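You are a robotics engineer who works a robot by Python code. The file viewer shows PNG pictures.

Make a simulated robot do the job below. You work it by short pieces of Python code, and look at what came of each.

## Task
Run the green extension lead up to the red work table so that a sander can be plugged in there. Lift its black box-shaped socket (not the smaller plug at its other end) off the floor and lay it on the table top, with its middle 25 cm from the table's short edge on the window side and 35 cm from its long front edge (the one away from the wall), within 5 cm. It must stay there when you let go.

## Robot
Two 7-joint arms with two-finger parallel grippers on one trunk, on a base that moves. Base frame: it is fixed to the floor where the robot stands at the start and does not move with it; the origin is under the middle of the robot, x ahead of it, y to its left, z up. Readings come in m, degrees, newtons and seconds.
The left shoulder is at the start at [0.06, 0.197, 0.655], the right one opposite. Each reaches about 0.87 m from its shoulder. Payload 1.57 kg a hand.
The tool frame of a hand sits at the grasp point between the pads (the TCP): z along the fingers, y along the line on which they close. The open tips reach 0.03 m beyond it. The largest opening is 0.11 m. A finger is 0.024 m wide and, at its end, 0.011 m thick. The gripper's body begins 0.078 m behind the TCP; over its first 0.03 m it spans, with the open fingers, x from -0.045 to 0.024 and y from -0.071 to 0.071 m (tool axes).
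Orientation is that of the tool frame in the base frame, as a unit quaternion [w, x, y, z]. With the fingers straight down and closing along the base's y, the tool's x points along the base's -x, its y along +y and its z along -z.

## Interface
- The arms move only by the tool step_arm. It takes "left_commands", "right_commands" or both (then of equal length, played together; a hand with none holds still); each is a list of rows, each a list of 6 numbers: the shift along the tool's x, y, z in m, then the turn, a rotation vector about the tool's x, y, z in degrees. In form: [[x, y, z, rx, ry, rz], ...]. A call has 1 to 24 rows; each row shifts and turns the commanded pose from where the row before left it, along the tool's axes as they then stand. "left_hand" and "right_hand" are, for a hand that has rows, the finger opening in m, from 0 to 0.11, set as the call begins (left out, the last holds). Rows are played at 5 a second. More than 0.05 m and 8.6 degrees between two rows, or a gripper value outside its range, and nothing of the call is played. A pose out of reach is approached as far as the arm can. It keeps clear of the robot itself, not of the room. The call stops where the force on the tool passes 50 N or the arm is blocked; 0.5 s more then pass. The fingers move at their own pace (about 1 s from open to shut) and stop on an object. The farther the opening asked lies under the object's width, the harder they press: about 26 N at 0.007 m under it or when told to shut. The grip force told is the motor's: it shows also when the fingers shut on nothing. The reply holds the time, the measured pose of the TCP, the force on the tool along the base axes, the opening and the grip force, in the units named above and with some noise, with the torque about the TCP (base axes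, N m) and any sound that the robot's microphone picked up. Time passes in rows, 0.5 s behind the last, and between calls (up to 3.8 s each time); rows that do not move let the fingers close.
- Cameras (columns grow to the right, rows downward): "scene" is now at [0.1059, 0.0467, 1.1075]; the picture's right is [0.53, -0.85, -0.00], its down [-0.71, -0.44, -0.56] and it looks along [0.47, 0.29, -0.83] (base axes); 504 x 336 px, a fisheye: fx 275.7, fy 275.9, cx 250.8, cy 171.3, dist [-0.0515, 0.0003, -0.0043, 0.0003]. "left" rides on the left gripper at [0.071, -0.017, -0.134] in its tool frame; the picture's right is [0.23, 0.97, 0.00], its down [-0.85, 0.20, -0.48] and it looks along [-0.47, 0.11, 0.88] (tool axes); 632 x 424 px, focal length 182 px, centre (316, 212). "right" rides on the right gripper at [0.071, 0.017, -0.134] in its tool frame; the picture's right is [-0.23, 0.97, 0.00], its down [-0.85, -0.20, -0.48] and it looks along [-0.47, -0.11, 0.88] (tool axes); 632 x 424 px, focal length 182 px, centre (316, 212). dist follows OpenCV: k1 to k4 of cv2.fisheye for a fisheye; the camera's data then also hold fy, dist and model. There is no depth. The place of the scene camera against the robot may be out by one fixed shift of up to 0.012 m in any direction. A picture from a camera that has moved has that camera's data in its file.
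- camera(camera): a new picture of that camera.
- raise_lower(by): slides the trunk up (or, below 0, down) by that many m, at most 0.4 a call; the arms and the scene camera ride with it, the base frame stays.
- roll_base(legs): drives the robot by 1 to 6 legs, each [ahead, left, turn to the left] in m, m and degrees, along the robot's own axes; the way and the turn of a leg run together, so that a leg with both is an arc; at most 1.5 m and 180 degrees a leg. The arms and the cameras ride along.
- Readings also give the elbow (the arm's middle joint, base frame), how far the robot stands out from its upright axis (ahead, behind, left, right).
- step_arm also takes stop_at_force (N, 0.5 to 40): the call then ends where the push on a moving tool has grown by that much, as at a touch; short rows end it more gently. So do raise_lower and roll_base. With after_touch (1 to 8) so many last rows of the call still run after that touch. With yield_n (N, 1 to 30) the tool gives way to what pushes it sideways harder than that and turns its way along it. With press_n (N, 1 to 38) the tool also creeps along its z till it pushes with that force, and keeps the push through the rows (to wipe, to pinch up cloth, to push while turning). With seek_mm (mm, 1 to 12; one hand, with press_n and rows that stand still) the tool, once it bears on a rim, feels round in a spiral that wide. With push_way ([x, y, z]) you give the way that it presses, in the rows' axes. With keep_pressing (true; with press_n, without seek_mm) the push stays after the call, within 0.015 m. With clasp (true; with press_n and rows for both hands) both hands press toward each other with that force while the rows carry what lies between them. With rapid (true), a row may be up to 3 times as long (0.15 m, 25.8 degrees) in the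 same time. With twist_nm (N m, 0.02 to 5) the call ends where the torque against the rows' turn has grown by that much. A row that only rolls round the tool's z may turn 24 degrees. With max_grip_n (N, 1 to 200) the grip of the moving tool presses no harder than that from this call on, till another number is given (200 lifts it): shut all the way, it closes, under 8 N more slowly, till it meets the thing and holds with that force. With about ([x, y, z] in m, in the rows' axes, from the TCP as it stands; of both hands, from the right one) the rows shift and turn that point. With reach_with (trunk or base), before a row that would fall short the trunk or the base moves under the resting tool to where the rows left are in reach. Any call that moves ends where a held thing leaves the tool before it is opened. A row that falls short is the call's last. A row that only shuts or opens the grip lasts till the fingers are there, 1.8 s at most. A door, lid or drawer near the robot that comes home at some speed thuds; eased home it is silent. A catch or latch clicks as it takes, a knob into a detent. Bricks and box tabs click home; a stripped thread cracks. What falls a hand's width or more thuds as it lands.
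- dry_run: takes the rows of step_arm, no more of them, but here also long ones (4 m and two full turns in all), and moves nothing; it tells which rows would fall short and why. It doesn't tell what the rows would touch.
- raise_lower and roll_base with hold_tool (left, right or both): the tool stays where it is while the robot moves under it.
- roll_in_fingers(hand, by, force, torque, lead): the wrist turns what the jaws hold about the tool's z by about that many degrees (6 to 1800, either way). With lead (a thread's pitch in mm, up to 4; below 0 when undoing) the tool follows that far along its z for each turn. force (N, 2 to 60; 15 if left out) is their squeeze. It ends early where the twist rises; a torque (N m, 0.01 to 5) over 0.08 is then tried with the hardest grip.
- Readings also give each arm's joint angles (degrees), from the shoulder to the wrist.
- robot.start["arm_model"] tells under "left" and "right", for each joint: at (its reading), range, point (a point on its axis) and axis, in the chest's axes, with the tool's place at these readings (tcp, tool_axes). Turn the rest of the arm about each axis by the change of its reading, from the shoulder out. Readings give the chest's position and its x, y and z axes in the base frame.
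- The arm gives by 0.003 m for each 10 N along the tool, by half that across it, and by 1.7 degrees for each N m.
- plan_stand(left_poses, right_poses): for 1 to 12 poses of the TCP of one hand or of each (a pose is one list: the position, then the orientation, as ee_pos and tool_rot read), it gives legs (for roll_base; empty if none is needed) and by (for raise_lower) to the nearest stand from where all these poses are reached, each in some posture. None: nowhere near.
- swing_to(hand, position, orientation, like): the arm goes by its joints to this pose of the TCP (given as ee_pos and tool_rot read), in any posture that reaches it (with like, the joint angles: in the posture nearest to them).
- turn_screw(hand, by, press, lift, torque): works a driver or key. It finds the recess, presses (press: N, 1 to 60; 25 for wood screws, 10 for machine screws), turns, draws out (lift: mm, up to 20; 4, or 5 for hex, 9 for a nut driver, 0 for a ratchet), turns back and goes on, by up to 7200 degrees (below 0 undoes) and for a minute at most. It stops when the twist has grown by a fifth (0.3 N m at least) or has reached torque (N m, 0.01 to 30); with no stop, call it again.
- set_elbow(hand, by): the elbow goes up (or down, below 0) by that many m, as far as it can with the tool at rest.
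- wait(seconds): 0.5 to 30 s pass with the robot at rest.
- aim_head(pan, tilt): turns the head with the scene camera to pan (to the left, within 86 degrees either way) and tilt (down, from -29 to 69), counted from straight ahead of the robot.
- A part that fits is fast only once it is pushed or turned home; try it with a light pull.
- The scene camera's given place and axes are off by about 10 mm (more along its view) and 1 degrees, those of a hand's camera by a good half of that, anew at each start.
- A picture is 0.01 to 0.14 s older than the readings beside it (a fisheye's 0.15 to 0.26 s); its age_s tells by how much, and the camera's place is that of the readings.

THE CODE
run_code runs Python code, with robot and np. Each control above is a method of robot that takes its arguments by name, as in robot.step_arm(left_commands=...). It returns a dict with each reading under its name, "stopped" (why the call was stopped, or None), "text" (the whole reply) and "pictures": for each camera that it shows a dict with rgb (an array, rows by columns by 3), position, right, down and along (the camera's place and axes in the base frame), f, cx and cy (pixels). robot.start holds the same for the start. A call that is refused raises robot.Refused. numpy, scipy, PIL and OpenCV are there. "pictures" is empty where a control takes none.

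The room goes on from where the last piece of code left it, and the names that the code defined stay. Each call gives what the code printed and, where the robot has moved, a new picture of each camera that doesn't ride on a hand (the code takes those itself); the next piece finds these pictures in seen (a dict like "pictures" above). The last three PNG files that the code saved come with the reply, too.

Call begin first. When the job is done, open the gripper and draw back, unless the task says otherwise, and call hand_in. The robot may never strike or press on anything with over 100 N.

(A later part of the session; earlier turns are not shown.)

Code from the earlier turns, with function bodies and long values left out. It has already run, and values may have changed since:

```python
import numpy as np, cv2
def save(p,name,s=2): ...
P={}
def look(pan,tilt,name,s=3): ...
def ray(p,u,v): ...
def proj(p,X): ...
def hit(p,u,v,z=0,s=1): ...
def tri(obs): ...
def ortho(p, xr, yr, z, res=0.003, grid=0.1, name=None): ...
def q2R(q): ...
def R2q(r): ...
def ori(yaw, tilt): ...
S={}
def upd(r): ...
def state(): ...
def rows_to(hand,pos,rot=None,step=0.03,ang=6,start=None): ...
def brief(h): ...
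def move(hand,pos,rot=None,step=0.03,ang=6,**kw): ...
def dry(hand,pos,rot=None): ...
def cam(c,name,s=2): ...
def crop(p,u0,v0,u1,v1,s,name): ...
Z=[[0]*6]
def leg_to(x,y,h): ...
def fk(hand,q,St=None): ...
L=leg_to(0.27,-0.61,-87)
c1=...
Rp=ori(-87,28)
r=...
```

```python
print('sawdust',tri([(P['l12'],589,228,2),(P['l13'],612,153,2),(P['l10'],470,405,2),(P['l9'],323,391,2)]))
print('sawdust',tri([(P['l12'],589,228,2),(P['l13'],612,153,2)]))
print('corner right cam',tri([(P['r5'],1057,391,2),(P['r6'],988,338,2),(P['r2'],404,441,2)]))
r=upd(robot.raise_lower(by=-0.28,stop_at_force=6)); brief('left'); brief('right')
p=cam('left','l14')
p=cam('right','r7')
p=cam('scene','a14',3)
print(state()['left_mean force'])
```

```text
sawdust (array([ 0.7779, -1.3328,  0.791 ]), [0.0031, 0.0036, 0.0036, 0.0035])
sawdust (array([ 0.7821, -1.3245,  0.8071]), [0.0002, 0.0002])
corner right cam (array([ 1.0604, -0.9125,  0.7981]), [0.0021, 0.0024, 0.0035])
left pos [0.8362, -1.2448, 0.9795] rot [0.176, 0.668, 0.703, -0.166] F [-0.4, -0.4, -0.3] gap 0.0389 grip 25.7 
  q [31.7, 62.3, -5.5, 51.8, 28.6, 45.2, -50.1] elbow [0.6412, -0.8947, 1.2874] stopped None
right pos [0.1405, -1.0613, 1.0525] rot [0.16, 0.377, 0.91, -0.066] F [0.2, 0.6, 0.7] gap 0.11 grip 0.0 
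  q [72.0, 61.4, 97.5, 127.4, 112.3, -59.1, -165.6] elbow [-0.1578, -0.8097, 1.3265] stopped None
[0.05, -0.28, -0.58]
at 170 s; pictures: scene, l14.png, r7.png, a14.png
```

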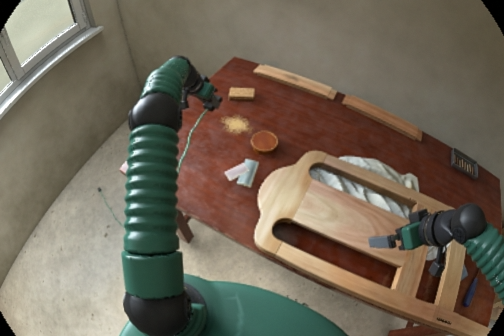

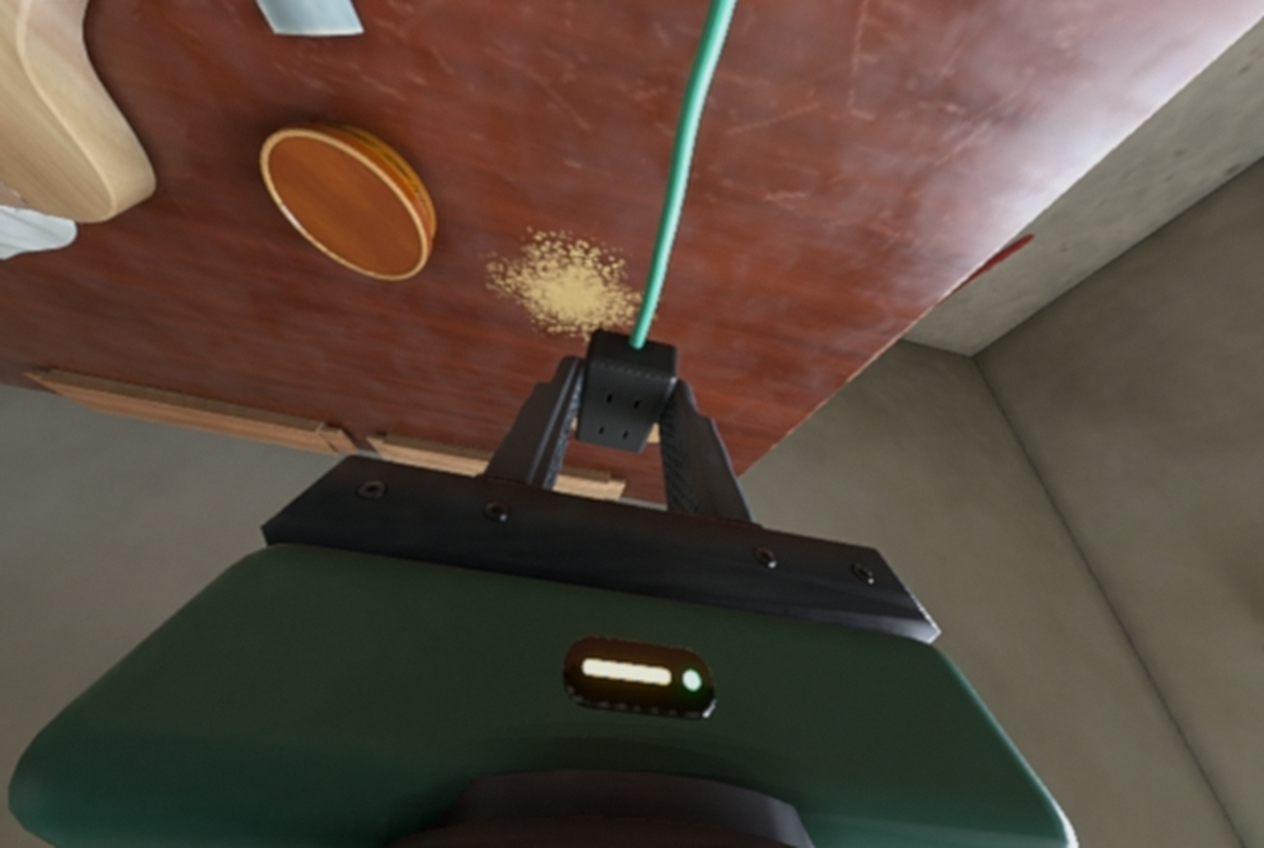

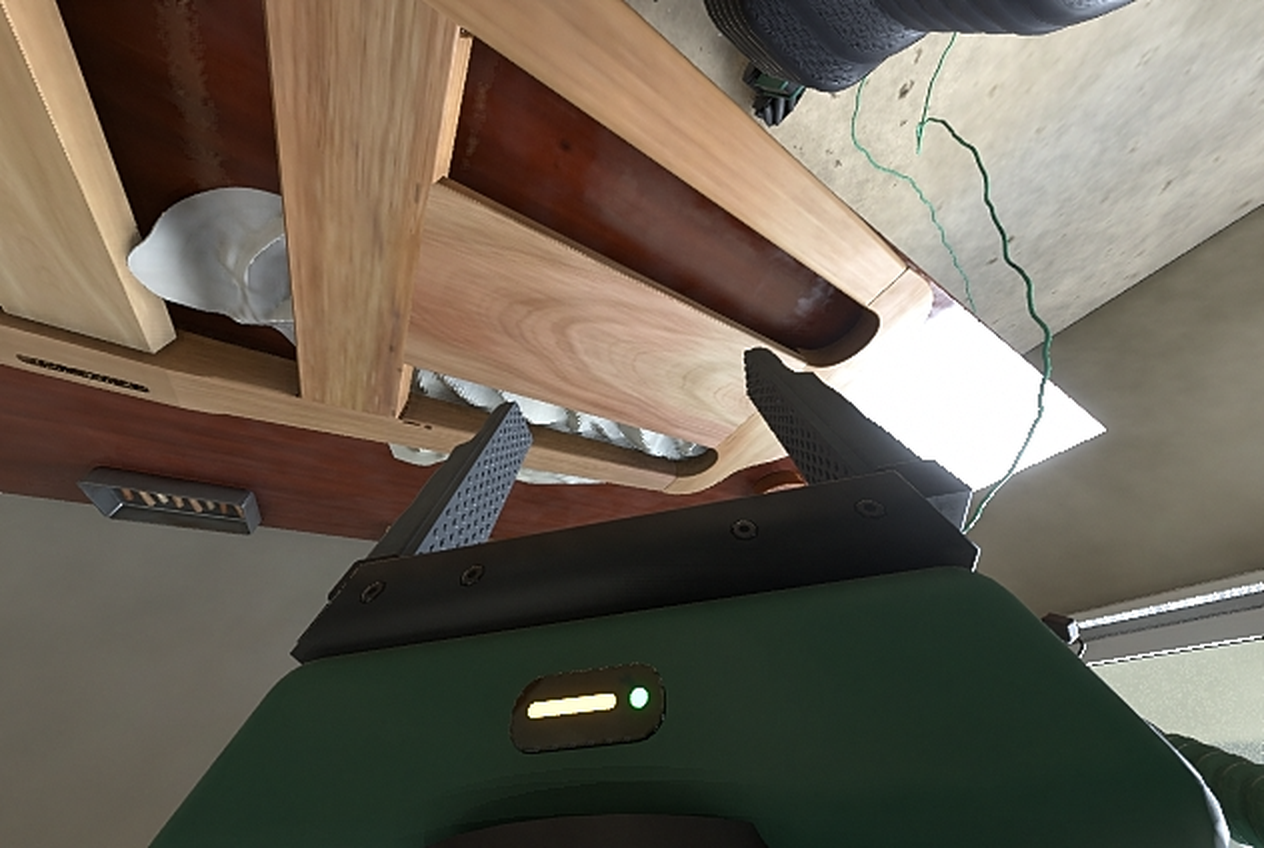

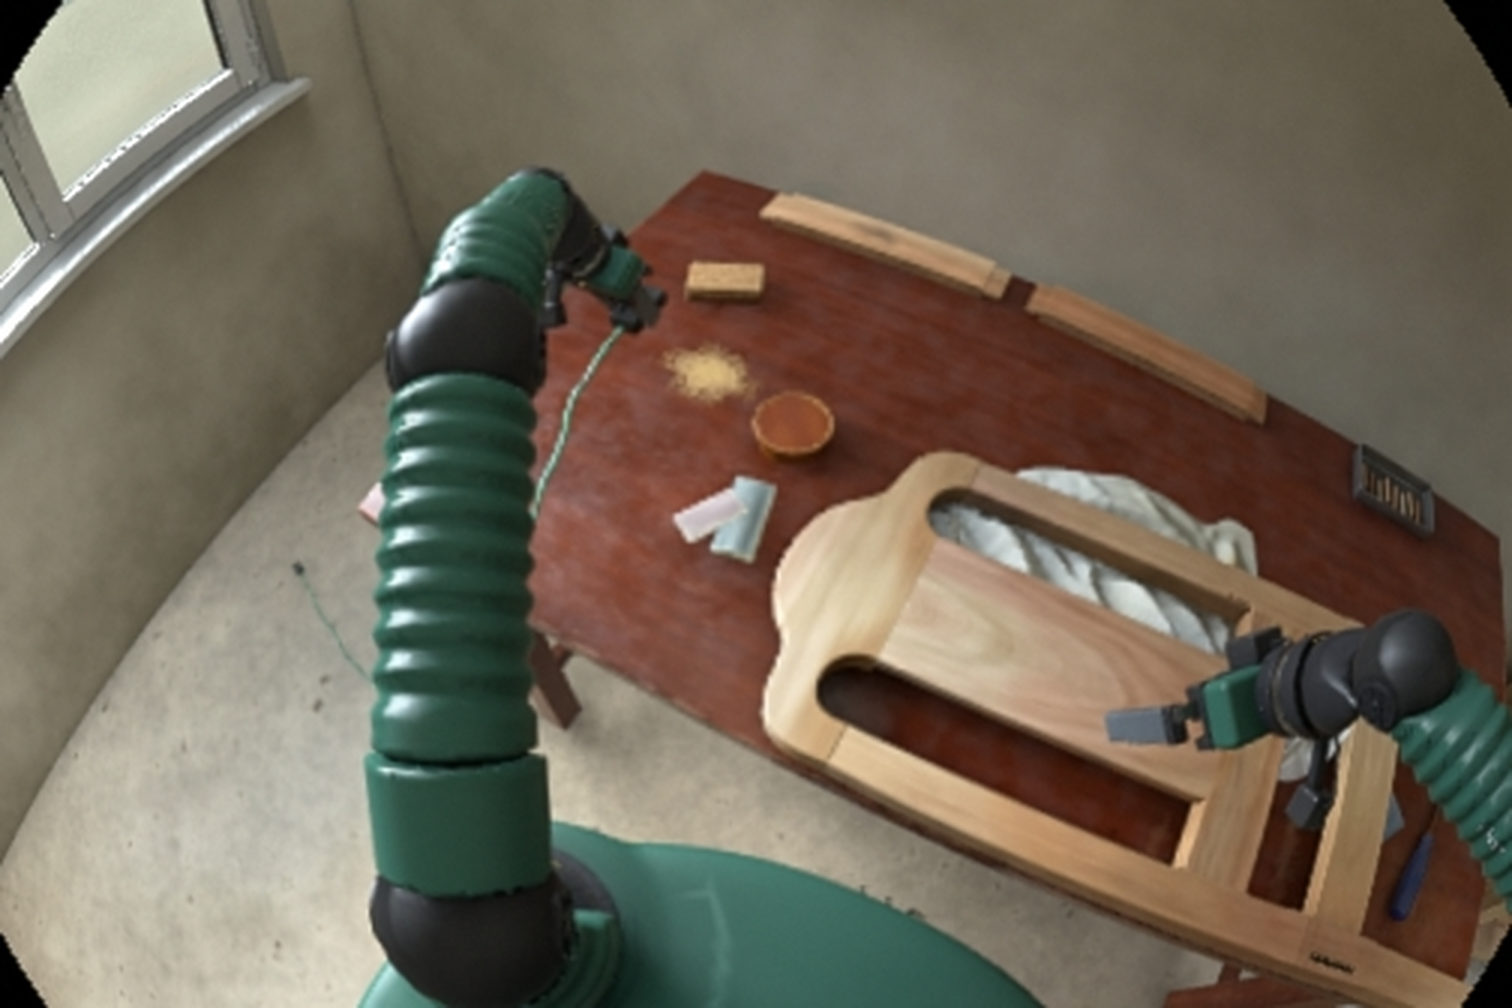

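```python
T=np.array([0.831,-1.255])
r=dry('left',[*T,0.815],Rp)
if 'every row' in r['text']:
    move('left',[*T,0.875],Rp,step=0.008)
    p=cam('left','l15')
    r=move('left',[*T,0.81],Rp,step=0.003,stop_at_force=3.5)
    p=cam('left','l16')
    print(state()['left_mean force'])
    p=cam('scene','a15',3)
```

```text
every row is in reach
left pos [0.8303, -1.2531, 0.8743] rot [0.176, 0.668, 0.703, -0.166] F [-0.1, 0.9, 0.3] gap 0.0389 grip 25.8 
  q [32.0, 75.0, -2.9, 46.3, 29.2, 37.7, -52.4] elbow [0.6531, -0.9109, 1.2203] stopped None
t: 176.6
left_ee_pos: [0.8306, -1.2542, 0.8341]
left_tool_rot: [0.176, 0.668, 0.703, -0.166]
left_force: [-0.2, -0.4, -0.6]
left_moment: [0.02, 0.01, -0.05]
left_finger_gap: 0.0389
left_grip_force: 25.2
left_joint angles: [32.2, 81.8, -2.5, 40.0, 28.9, 37.2, -52.3]
left_elbow: [0.6537, -0.912, 1.1835]
right_ee_pos: [0.1409, -1.0617, 1.052]
right_tool_rot: [0.16, 0.377, 0.91, -0.065]
right_force: [0.6, 0.3, 0.7]
right_moment: [0.0, 0.0, 0.01]
right_finger_gap: 0.11
right_grip_force: 0.1
right_joint angles: [71.9, 61.5, 97.4, 127.4, 112.2, -59.0, -165.5]
right_elbow: [-0.1608, -0.8124, 1.3277]
left joints allow a turn about the tool's z of: [140.0, -230.0]
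trunk travel left (down, up): [-0.67, 0.32]
robot x, y, heading: [0.2739, -0.6119, -86.9]
stands out: [0.699, 0.301, 0.579, 0.52]
chest position: [0.2737, -0.6123, 1.1727]
chest axes: [[0.0546, -0.9985, -0.0024], [0.9985, 0.0546, -0.0006], [0.0007, -0.0024, 1.0]]
head pan, tilt: [30.0, 55.0]
stopped in row 16 (left hand): the force on the tool changed by as much as was asked; the commanded pose now lies on the row's line, as far along as the tool got
left pos [0.8306, -1.2542, 0.8341] rot [0.176, 0.668, 0.703, -0.166] F [-0.2, -0.4, -0.6] gap 0.0389 grip 25.2 
  q [32.2, 81.8, -2.5, 40.0, 28.9, 37.2, -52.3] elbow [0.6537, -0.912, 1.1835] stopped stopped in row 16 (left hand): the force on the tool changed by as much as was asked; the commanded pose now lies on the row's line, as far along as the tool got
[0.02, 0.22, 0.49]
at 177 s; pictures: scene, l15.png, l16.png, a15.png
```

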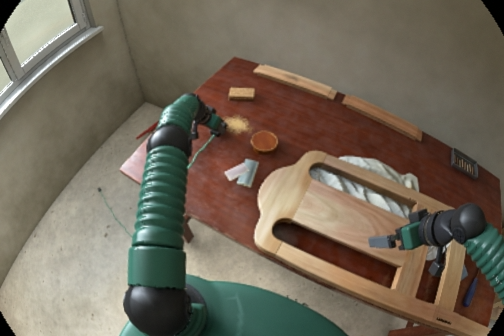

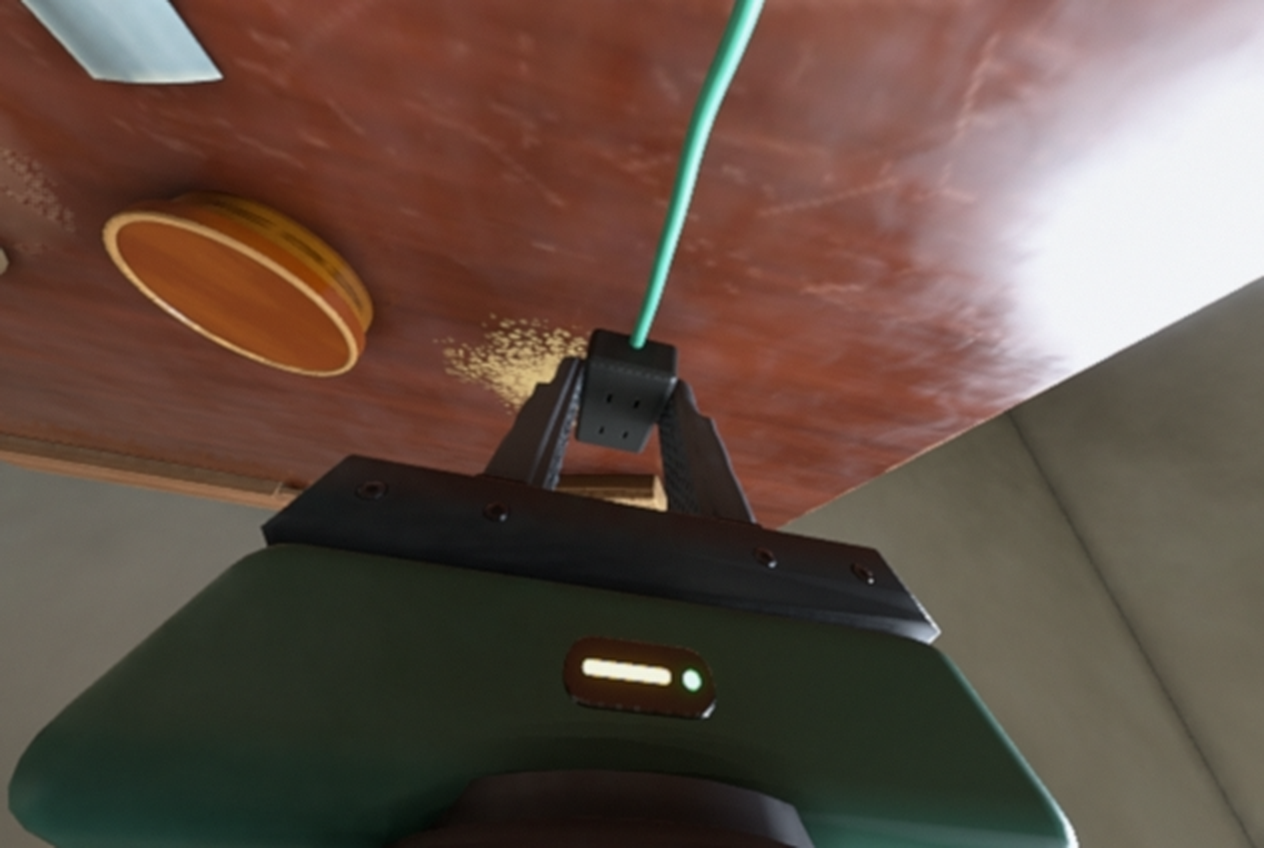

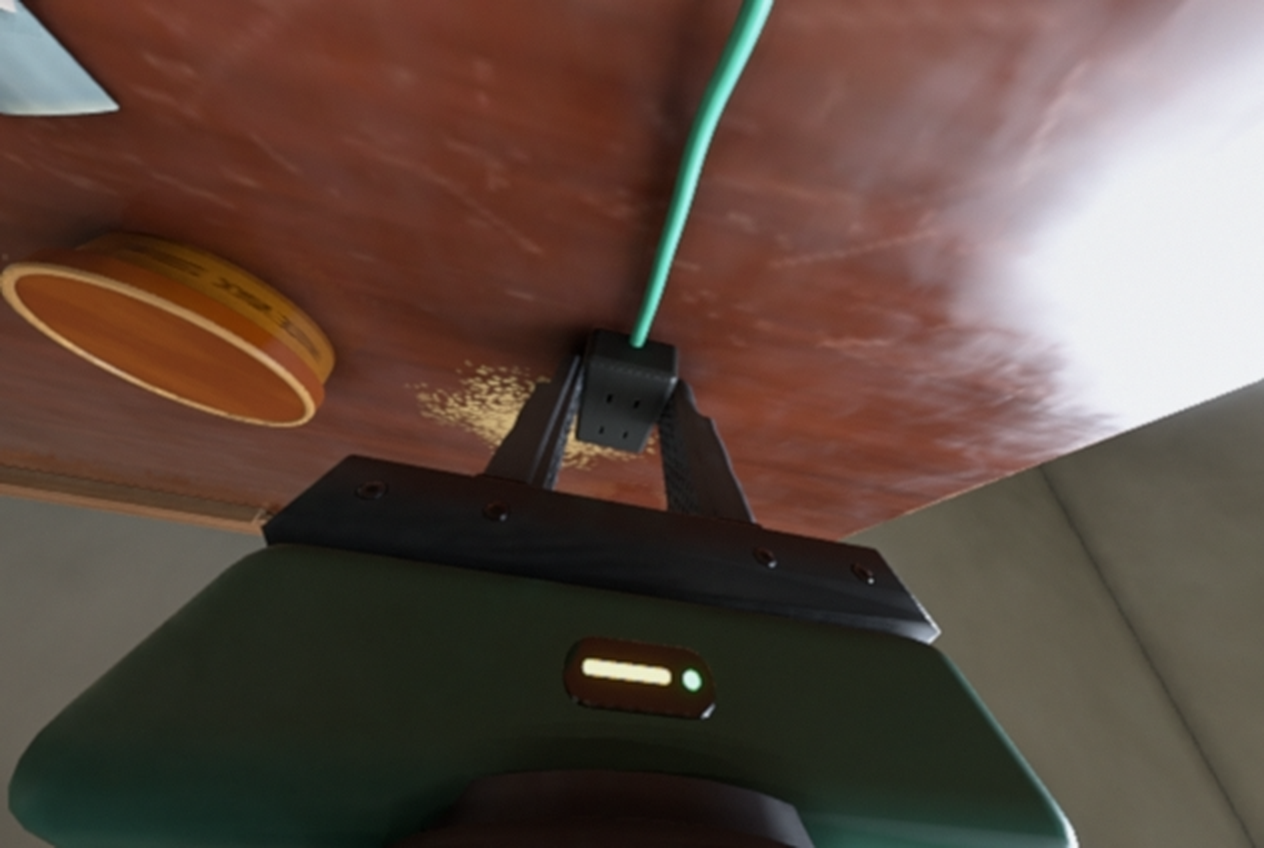

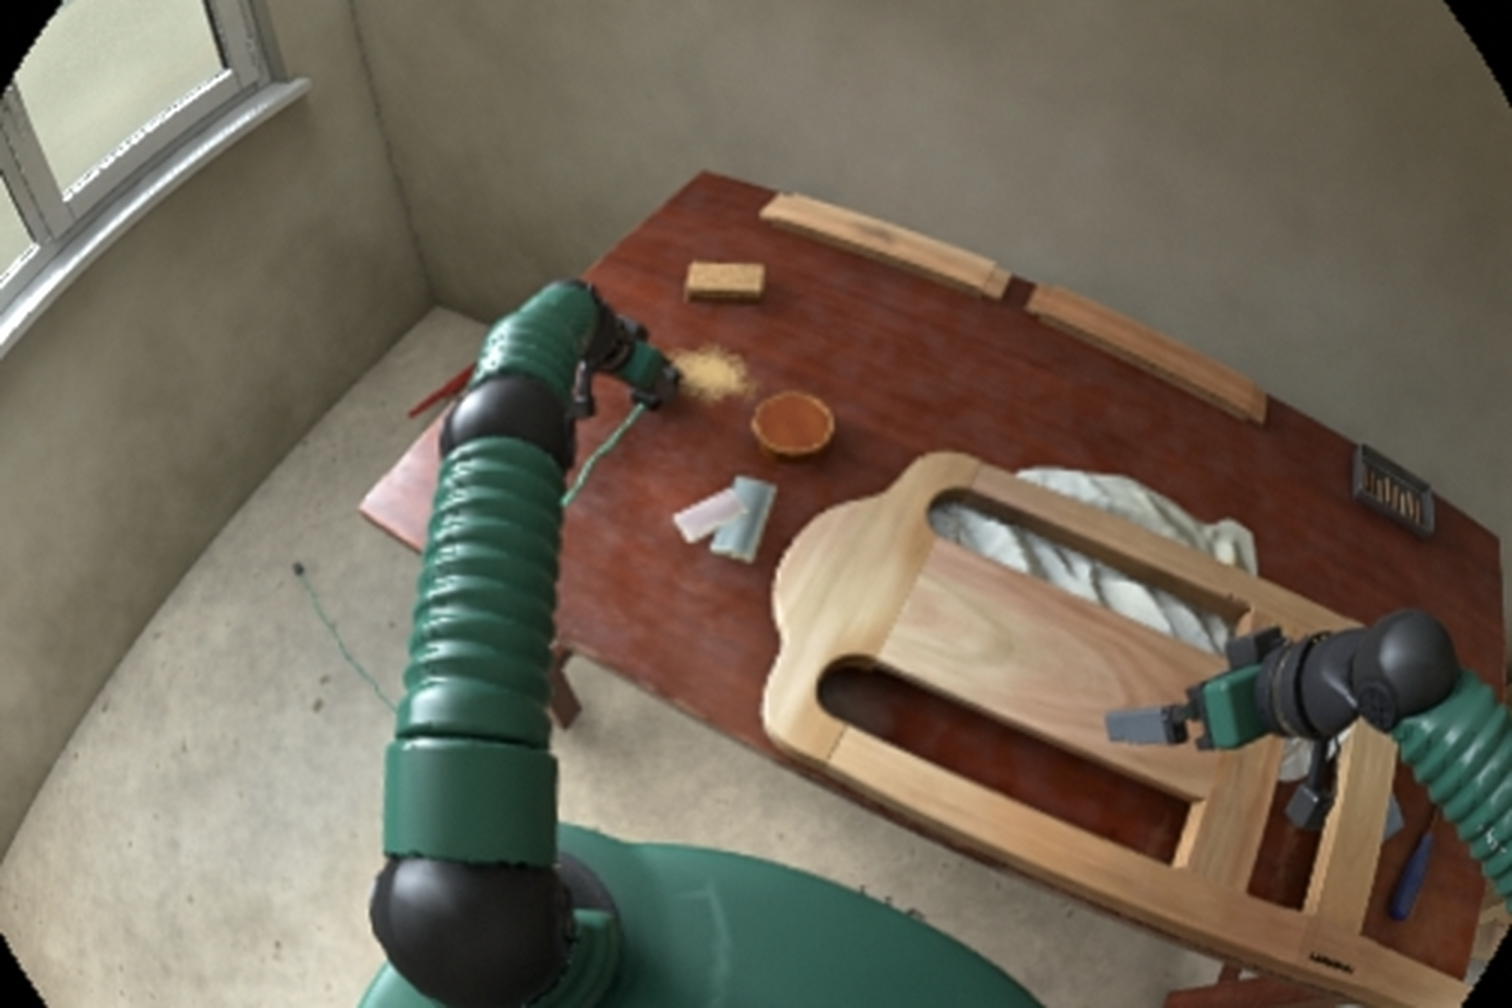

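```python
r=upd(robot.step_arm(left_commands=Z*3,left_hand=0.047)); brief('left')
r=upd(robot.step_arm(left_commands=Z*3,left_hand=0.075)); brief('left')
p=cam('left','l17')
upd(robot.wait(seconds=4))
p=cam('left','l18')
```

```text
left pos [0.8297, -1.2549, 0.8341] rot [0.176, 0.668, 0.703, -0.166] F [-0.1, 0.1, -0.7] gap 0.0472 grip 0.5 
  q [32.1, 82.1, -2.7, 39.3, 28.8, 37.6, -51.9] elbow [0.6531, -0.9127, 1.1835] stopped None
left pos [0.831, -1.2554, 0.8338] rot [0.175, 0.667, 0.705, -0.166] F [0.4, -0.5, -0.1] gap 0.0753 grip 0.1 
  q [32.0, 82.2, -2.8, 39.3, 28.8, 37.5, -51.5] elbow [0.656, -0.9119, 1.1838] stopped None
at 188 s; pictures: scene, l17.png, l18.png
```

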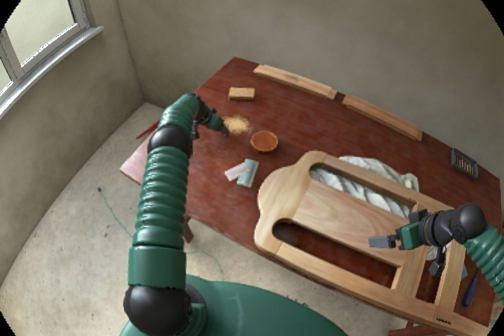

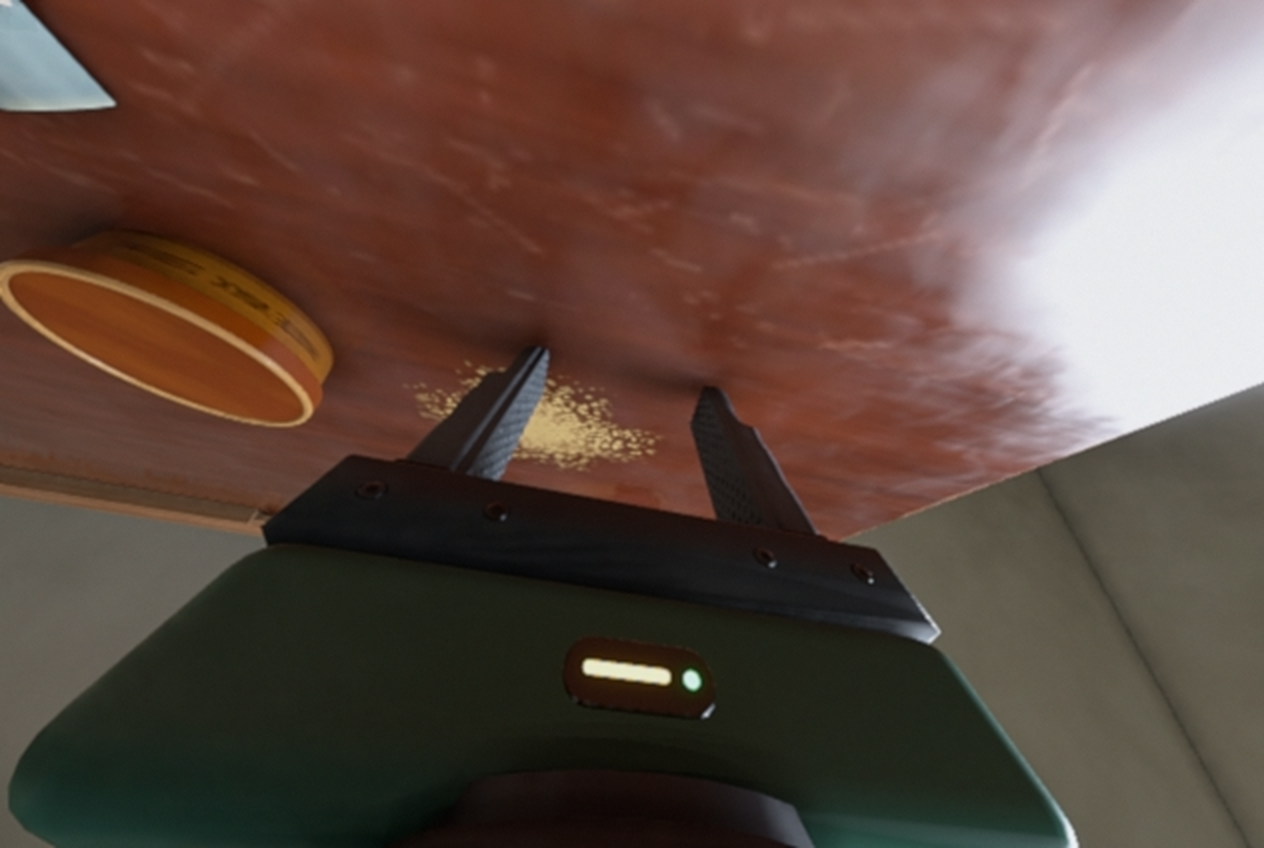

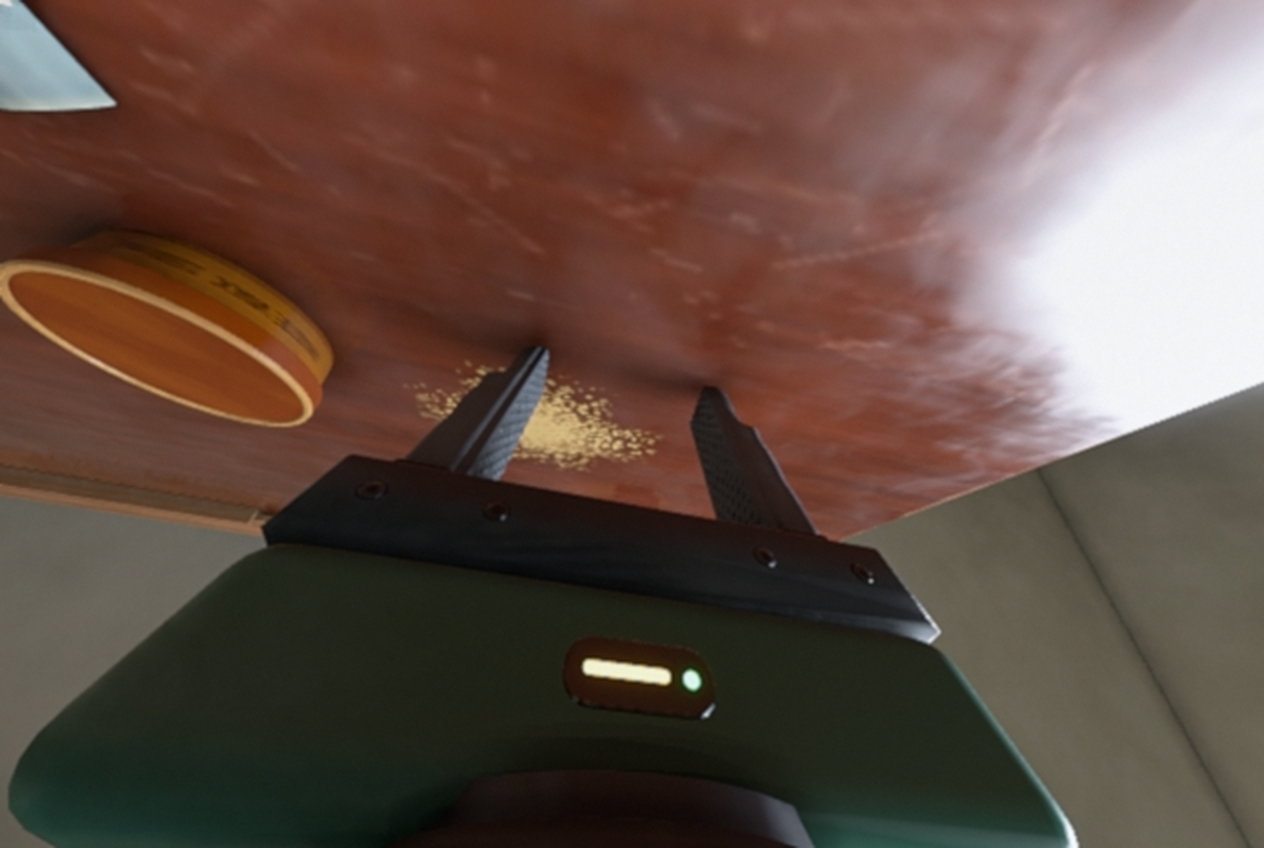

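```python
print([l for l in r['text'].split('\n')][-4:])
move('left',[0.83,-1.2,1.0],Rp,step=0.02)
move('left',[0.82,-0.80,1.05],ori(-87,0),step=0.02,ang=3)
p=cam('left','l19')
p=cam('right','r8')
p=cam('scene','a16',3)
```

```text
['stands out: [0.7, 0.301, 0.578, 0.52]', 'chest position: [0.2736, -0.6124, 1.1727]', 'chest axes: [[0.0546, -0.9985, -0.0025], [0.9985, 0.0546, -0.0006], [0.0007, -0.0025, 1.0]]', 'head pan, tilt: [30.0, 55.0]']
left pos [0.8303, -1.1982, 0.9993] rot [0.175, 0.667, 0.705, -0.166] F [0.9, 0.3, -0.1] gap 0.0753 grip 0.1 
  q [35.8, 51.3, -1.3, 68.8, 27.4, 39.9, -54.5] elbow [0.6376, -0.8651, 1.3442] stopped None
left pos [0.8231, -0.8002, 1.0513] rot [0.001, 0.689, 0.724, -0.001] F [0.5, -0.4, -0.1] gap 0.0753 grip 0.0 
  q [49.2, 15.9, -18.0, 114.7, 6.5, 50.3, -71.1] elbow [0.5718, -0.7235, 1.4646] stopped None
at 196 s; pictures: scene, l19.png, r8.png, a16.png
```

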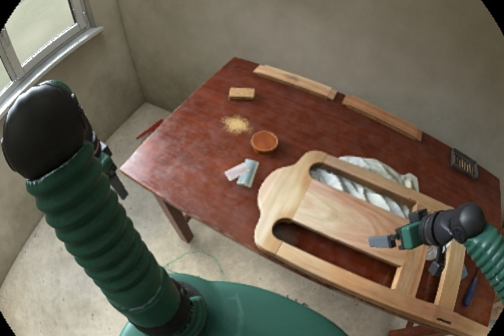

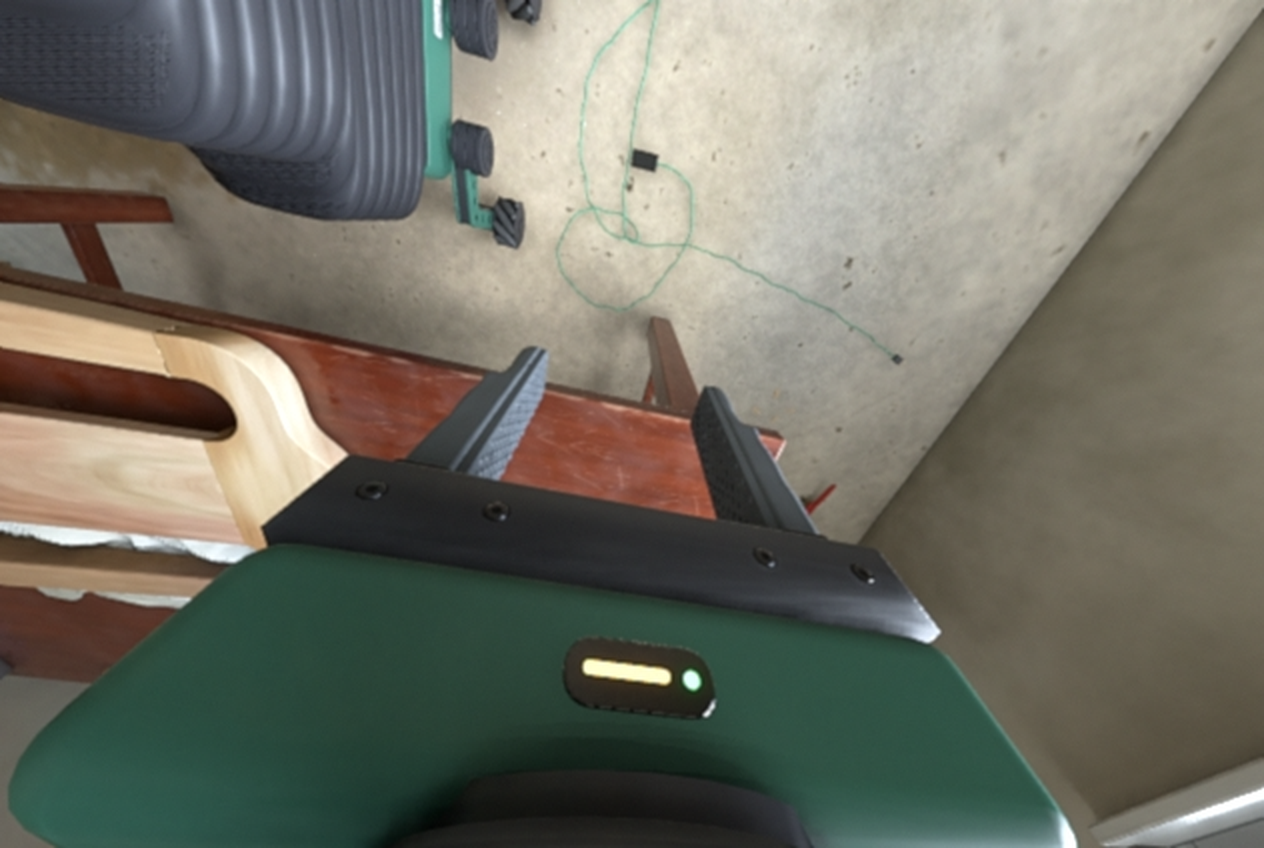

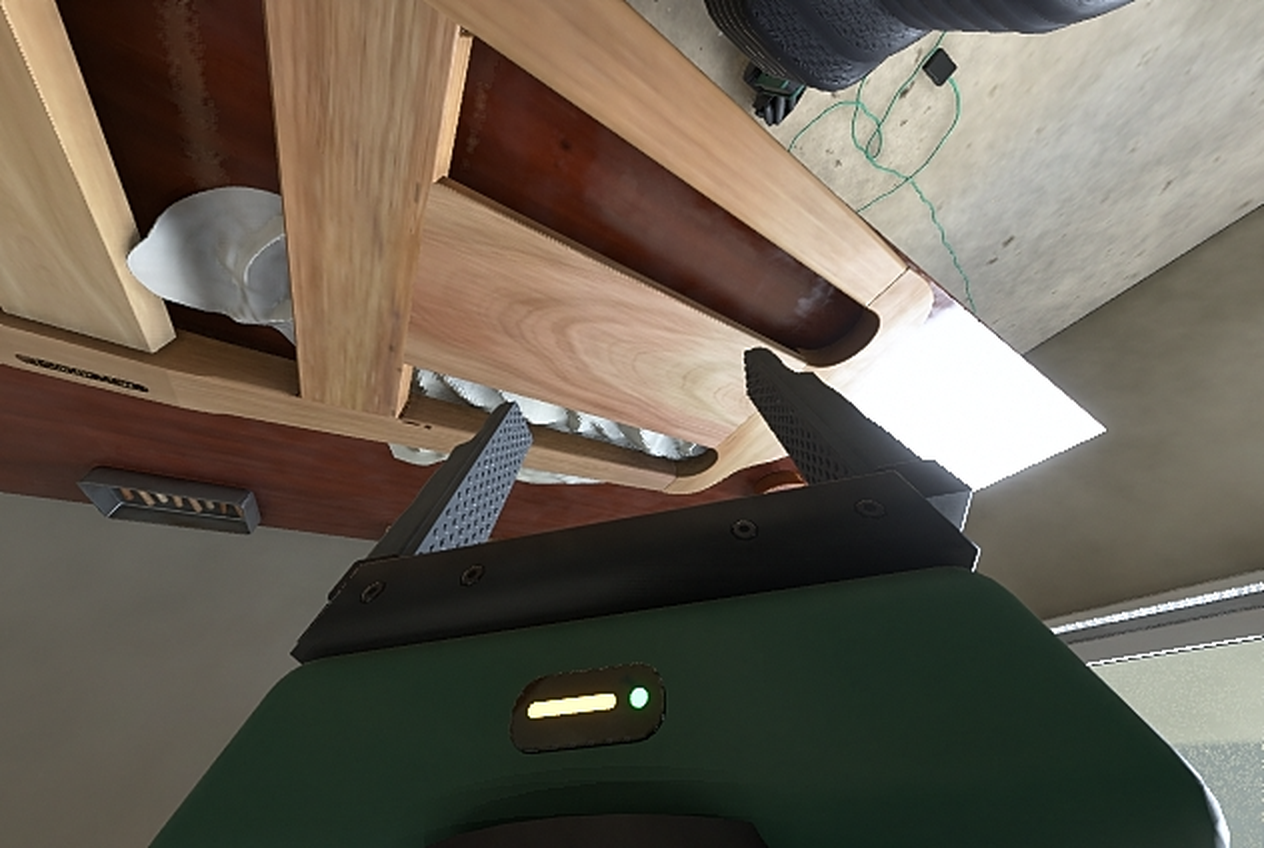

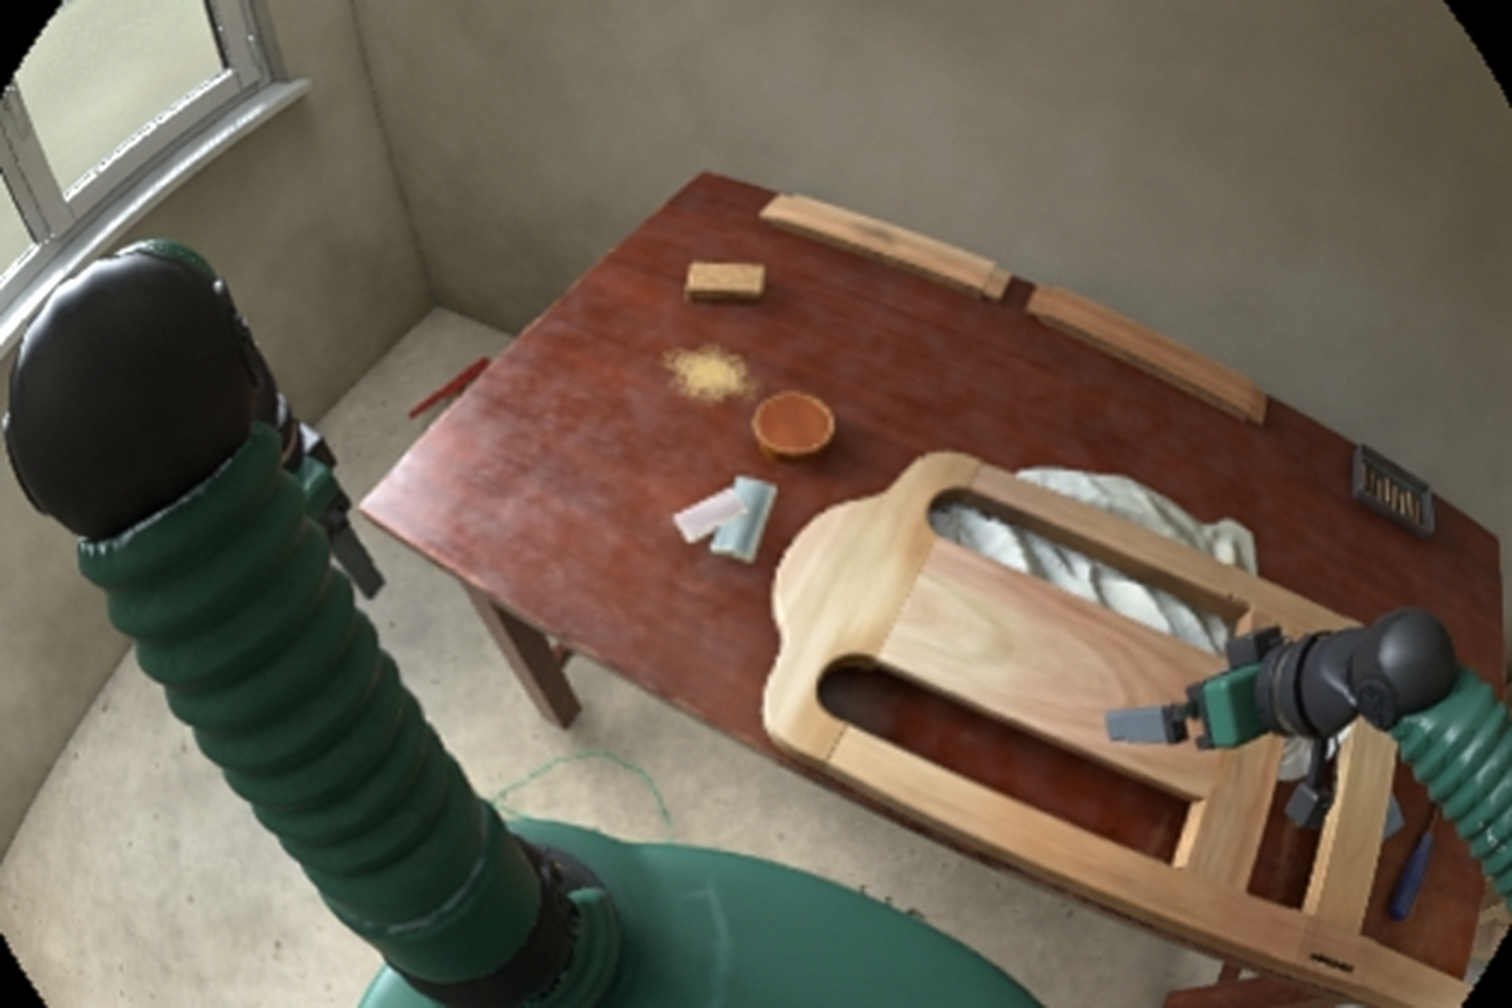

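```python
import time
print([ (k,v) for k,v in S.items() if not k.startswith(('left','right'))])
ortho(P['l19'],(0.2,1.4),(-1.2,0.0),0.003,0.0012,0.1,'o1.png');
crop(P['r8'],420,10,500,100,10,'c1.png')
crop(P['l19'],270,55,360,160,9,'c2.png')
for sec in (5,5,20):
    r=upd(robot.wait(seconds=sec)); print(sec,r['left_mean force'],r['right_mean force'])
```

```text
[('stopped', None), ('t', 195.9), ('trunk travel left (down, up)', [-0.67, 0.32]), ('robot x, y, heading', [0.2739, -0.6119, -86.9]), ('stands out', [0.505, 0.301, 0.595, 0.52]), ('chest position', [0.2732, -0.6115, 1.1745]), ('chest axes', [[0.0547, -0.9985, -0.0013], [0.9985, 0.0547, -0.0004], [0.0004, -0.0013, 1.0]]), ('head pan, tilt', [30.0, 55.0]), ('stopped in row 7 (left hand)', "the force on the tool changed by as much as was asked; the commanded pose now lies on the row's line, as far along as the tool got"), ('stopped in row 16 (left hand)', "the force on the tool changed by as much as was asked; the commanded pose now lies on the row's line, as far along as the tool got"), ('heard', 'thud')]
5 [-0.03, 0.05, -0.04] [0.0, -0.04, 0.03]
5 [-0.05, -0.02, 0.04] [-0.07, 0.13, -0.01]
20 [-0.03, -0.02, -0.05] [0.04, 0.03, 0.01]
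at 226 s; pictures: scene, o1.png, c1.png, c2.png
```

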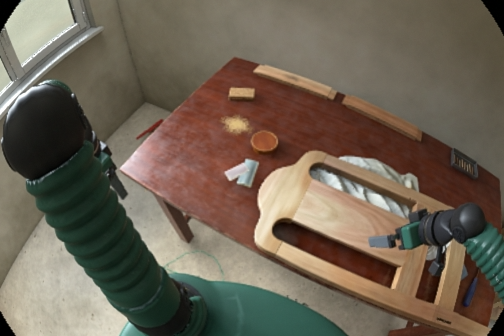

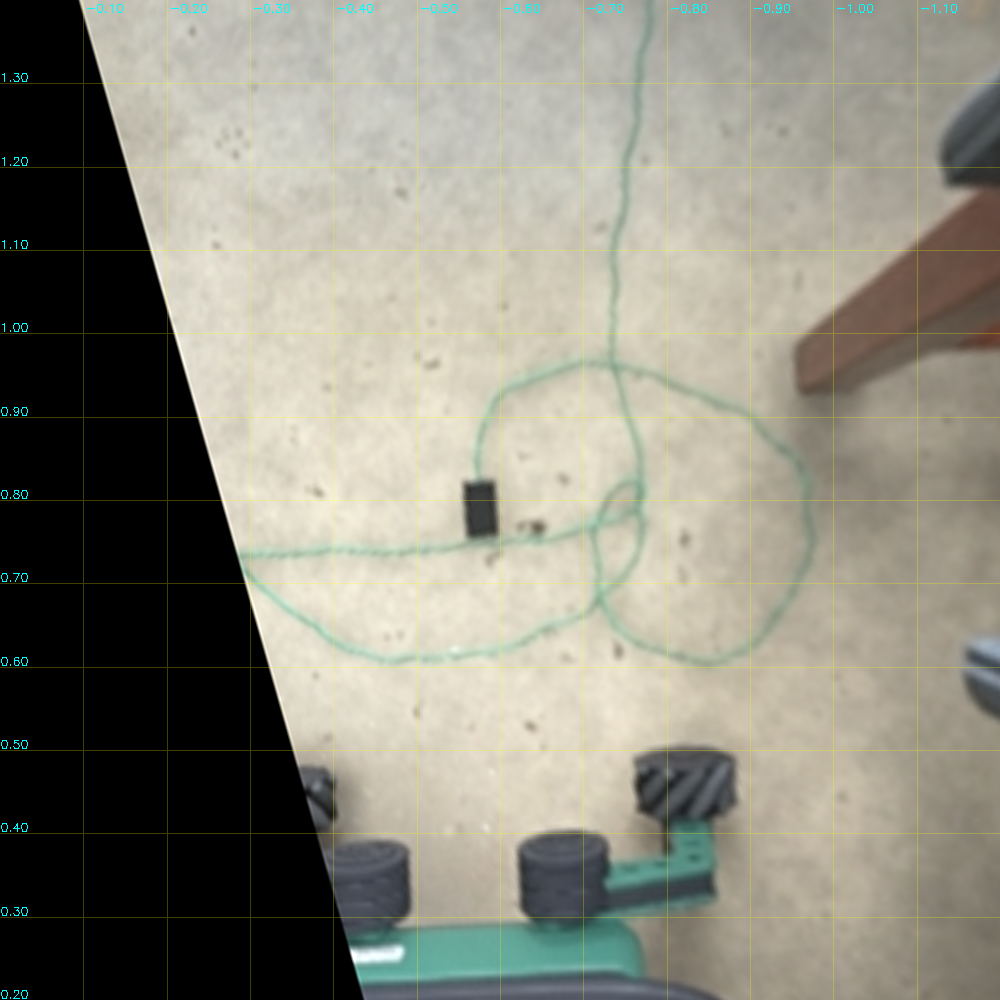

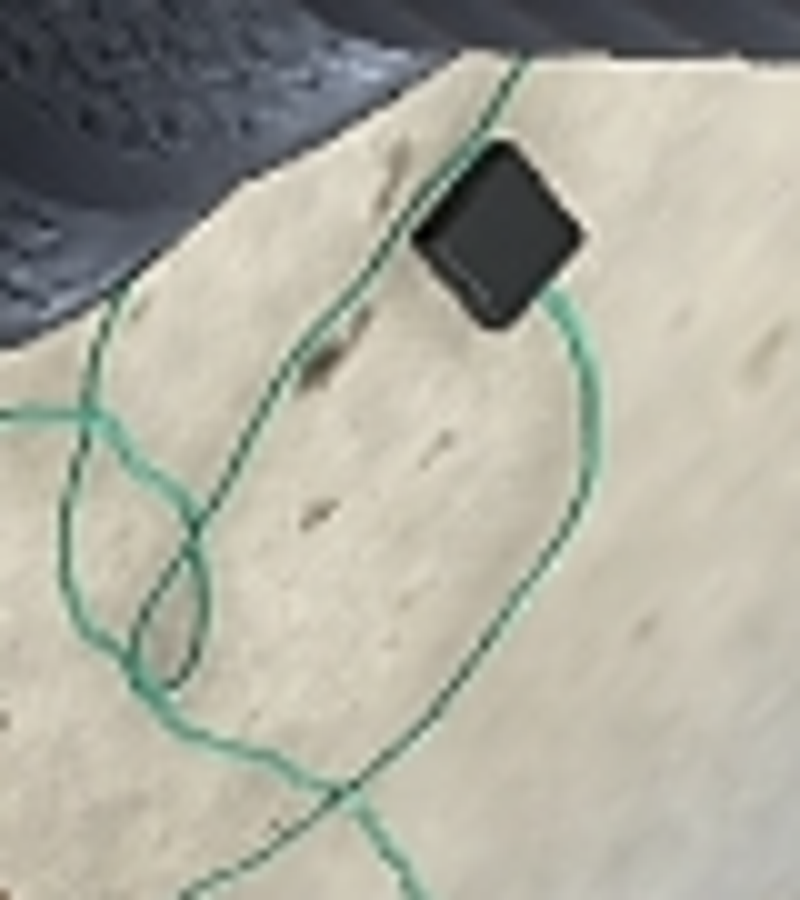

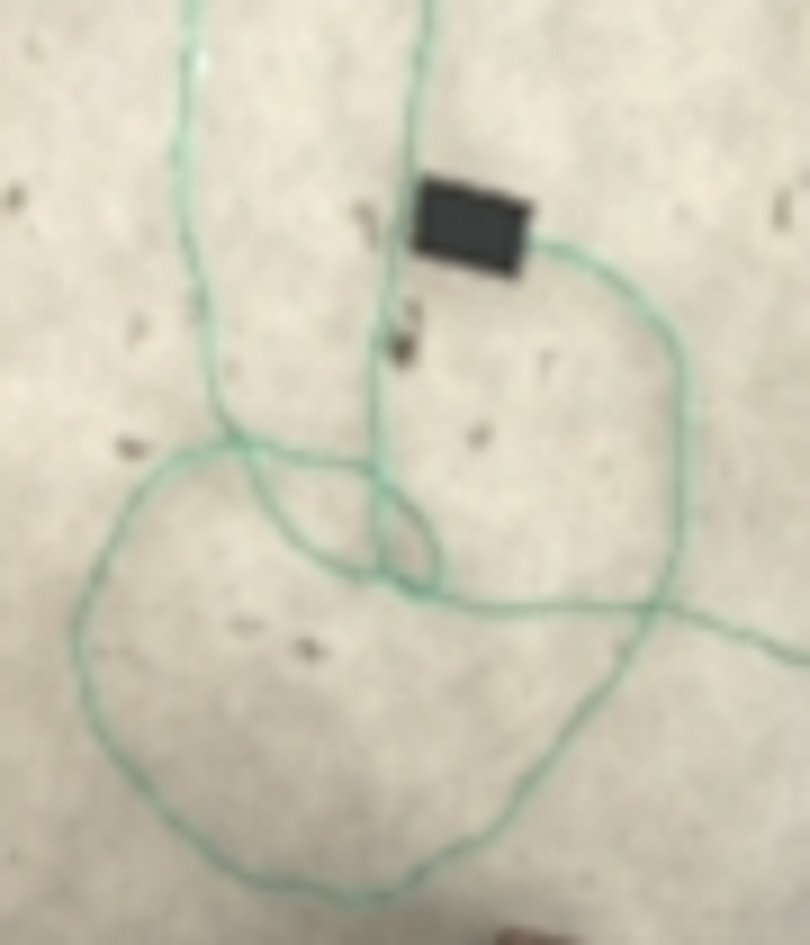

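```python
def upd(r):
    for k,v in r.items():
        if k not in('pictures','text'): S[k]=v
    if 'heard' in r: print('HEARD',r['heard'],'at',r.get('t'))
    return r
L=leg_to(0.25,-0.27,-87); print(L)
r=upd(robot.roll_base(legs=[L])); brief('left'); brief('right'); print(S['robot x, y, heading'],S['stands out'])
p=cam('left','l20')
ortho(P['l20'],(0.2,1.4),(-1.1,0.3),0.003,0.0012,0.1,'o1.png');
p=cam('right','r9')
```

```text
[-0.34268739323172087, -0.0056745342321741716, -0.09999999999999432]
left pos [0.7988, -0.4525, 1.0506] rot [0.001, 0.691, 0.723, -0.001] F [-0.3, 0.3, -0.1] gap 0.0753 grip 0.0 
  q [49.3, 15.9, -18.0, 114.6, 6.5, 50.2, -71.1] elbow [0.5476, -0.373, 1.4649] stopped None
right pos [0.1139, -0.711, 1.0518] rot [0.159, 0.38, 0.909, -0.067] F [0.3, 0.3, -0.4] gap 0.11 grip 0.0 
  q [71.7, 61.5, 97.1, 127.2, 112.1, -59.0, -165.6] elbow [-0.1843, -0.4585, 1.3285] stopped None
[0.2484, -0.2604, -87.4] [0.504, 0.321, 0.595, 0.52]
at 229 s; pictures: scene, l20.png, o1.png, r9.png
```

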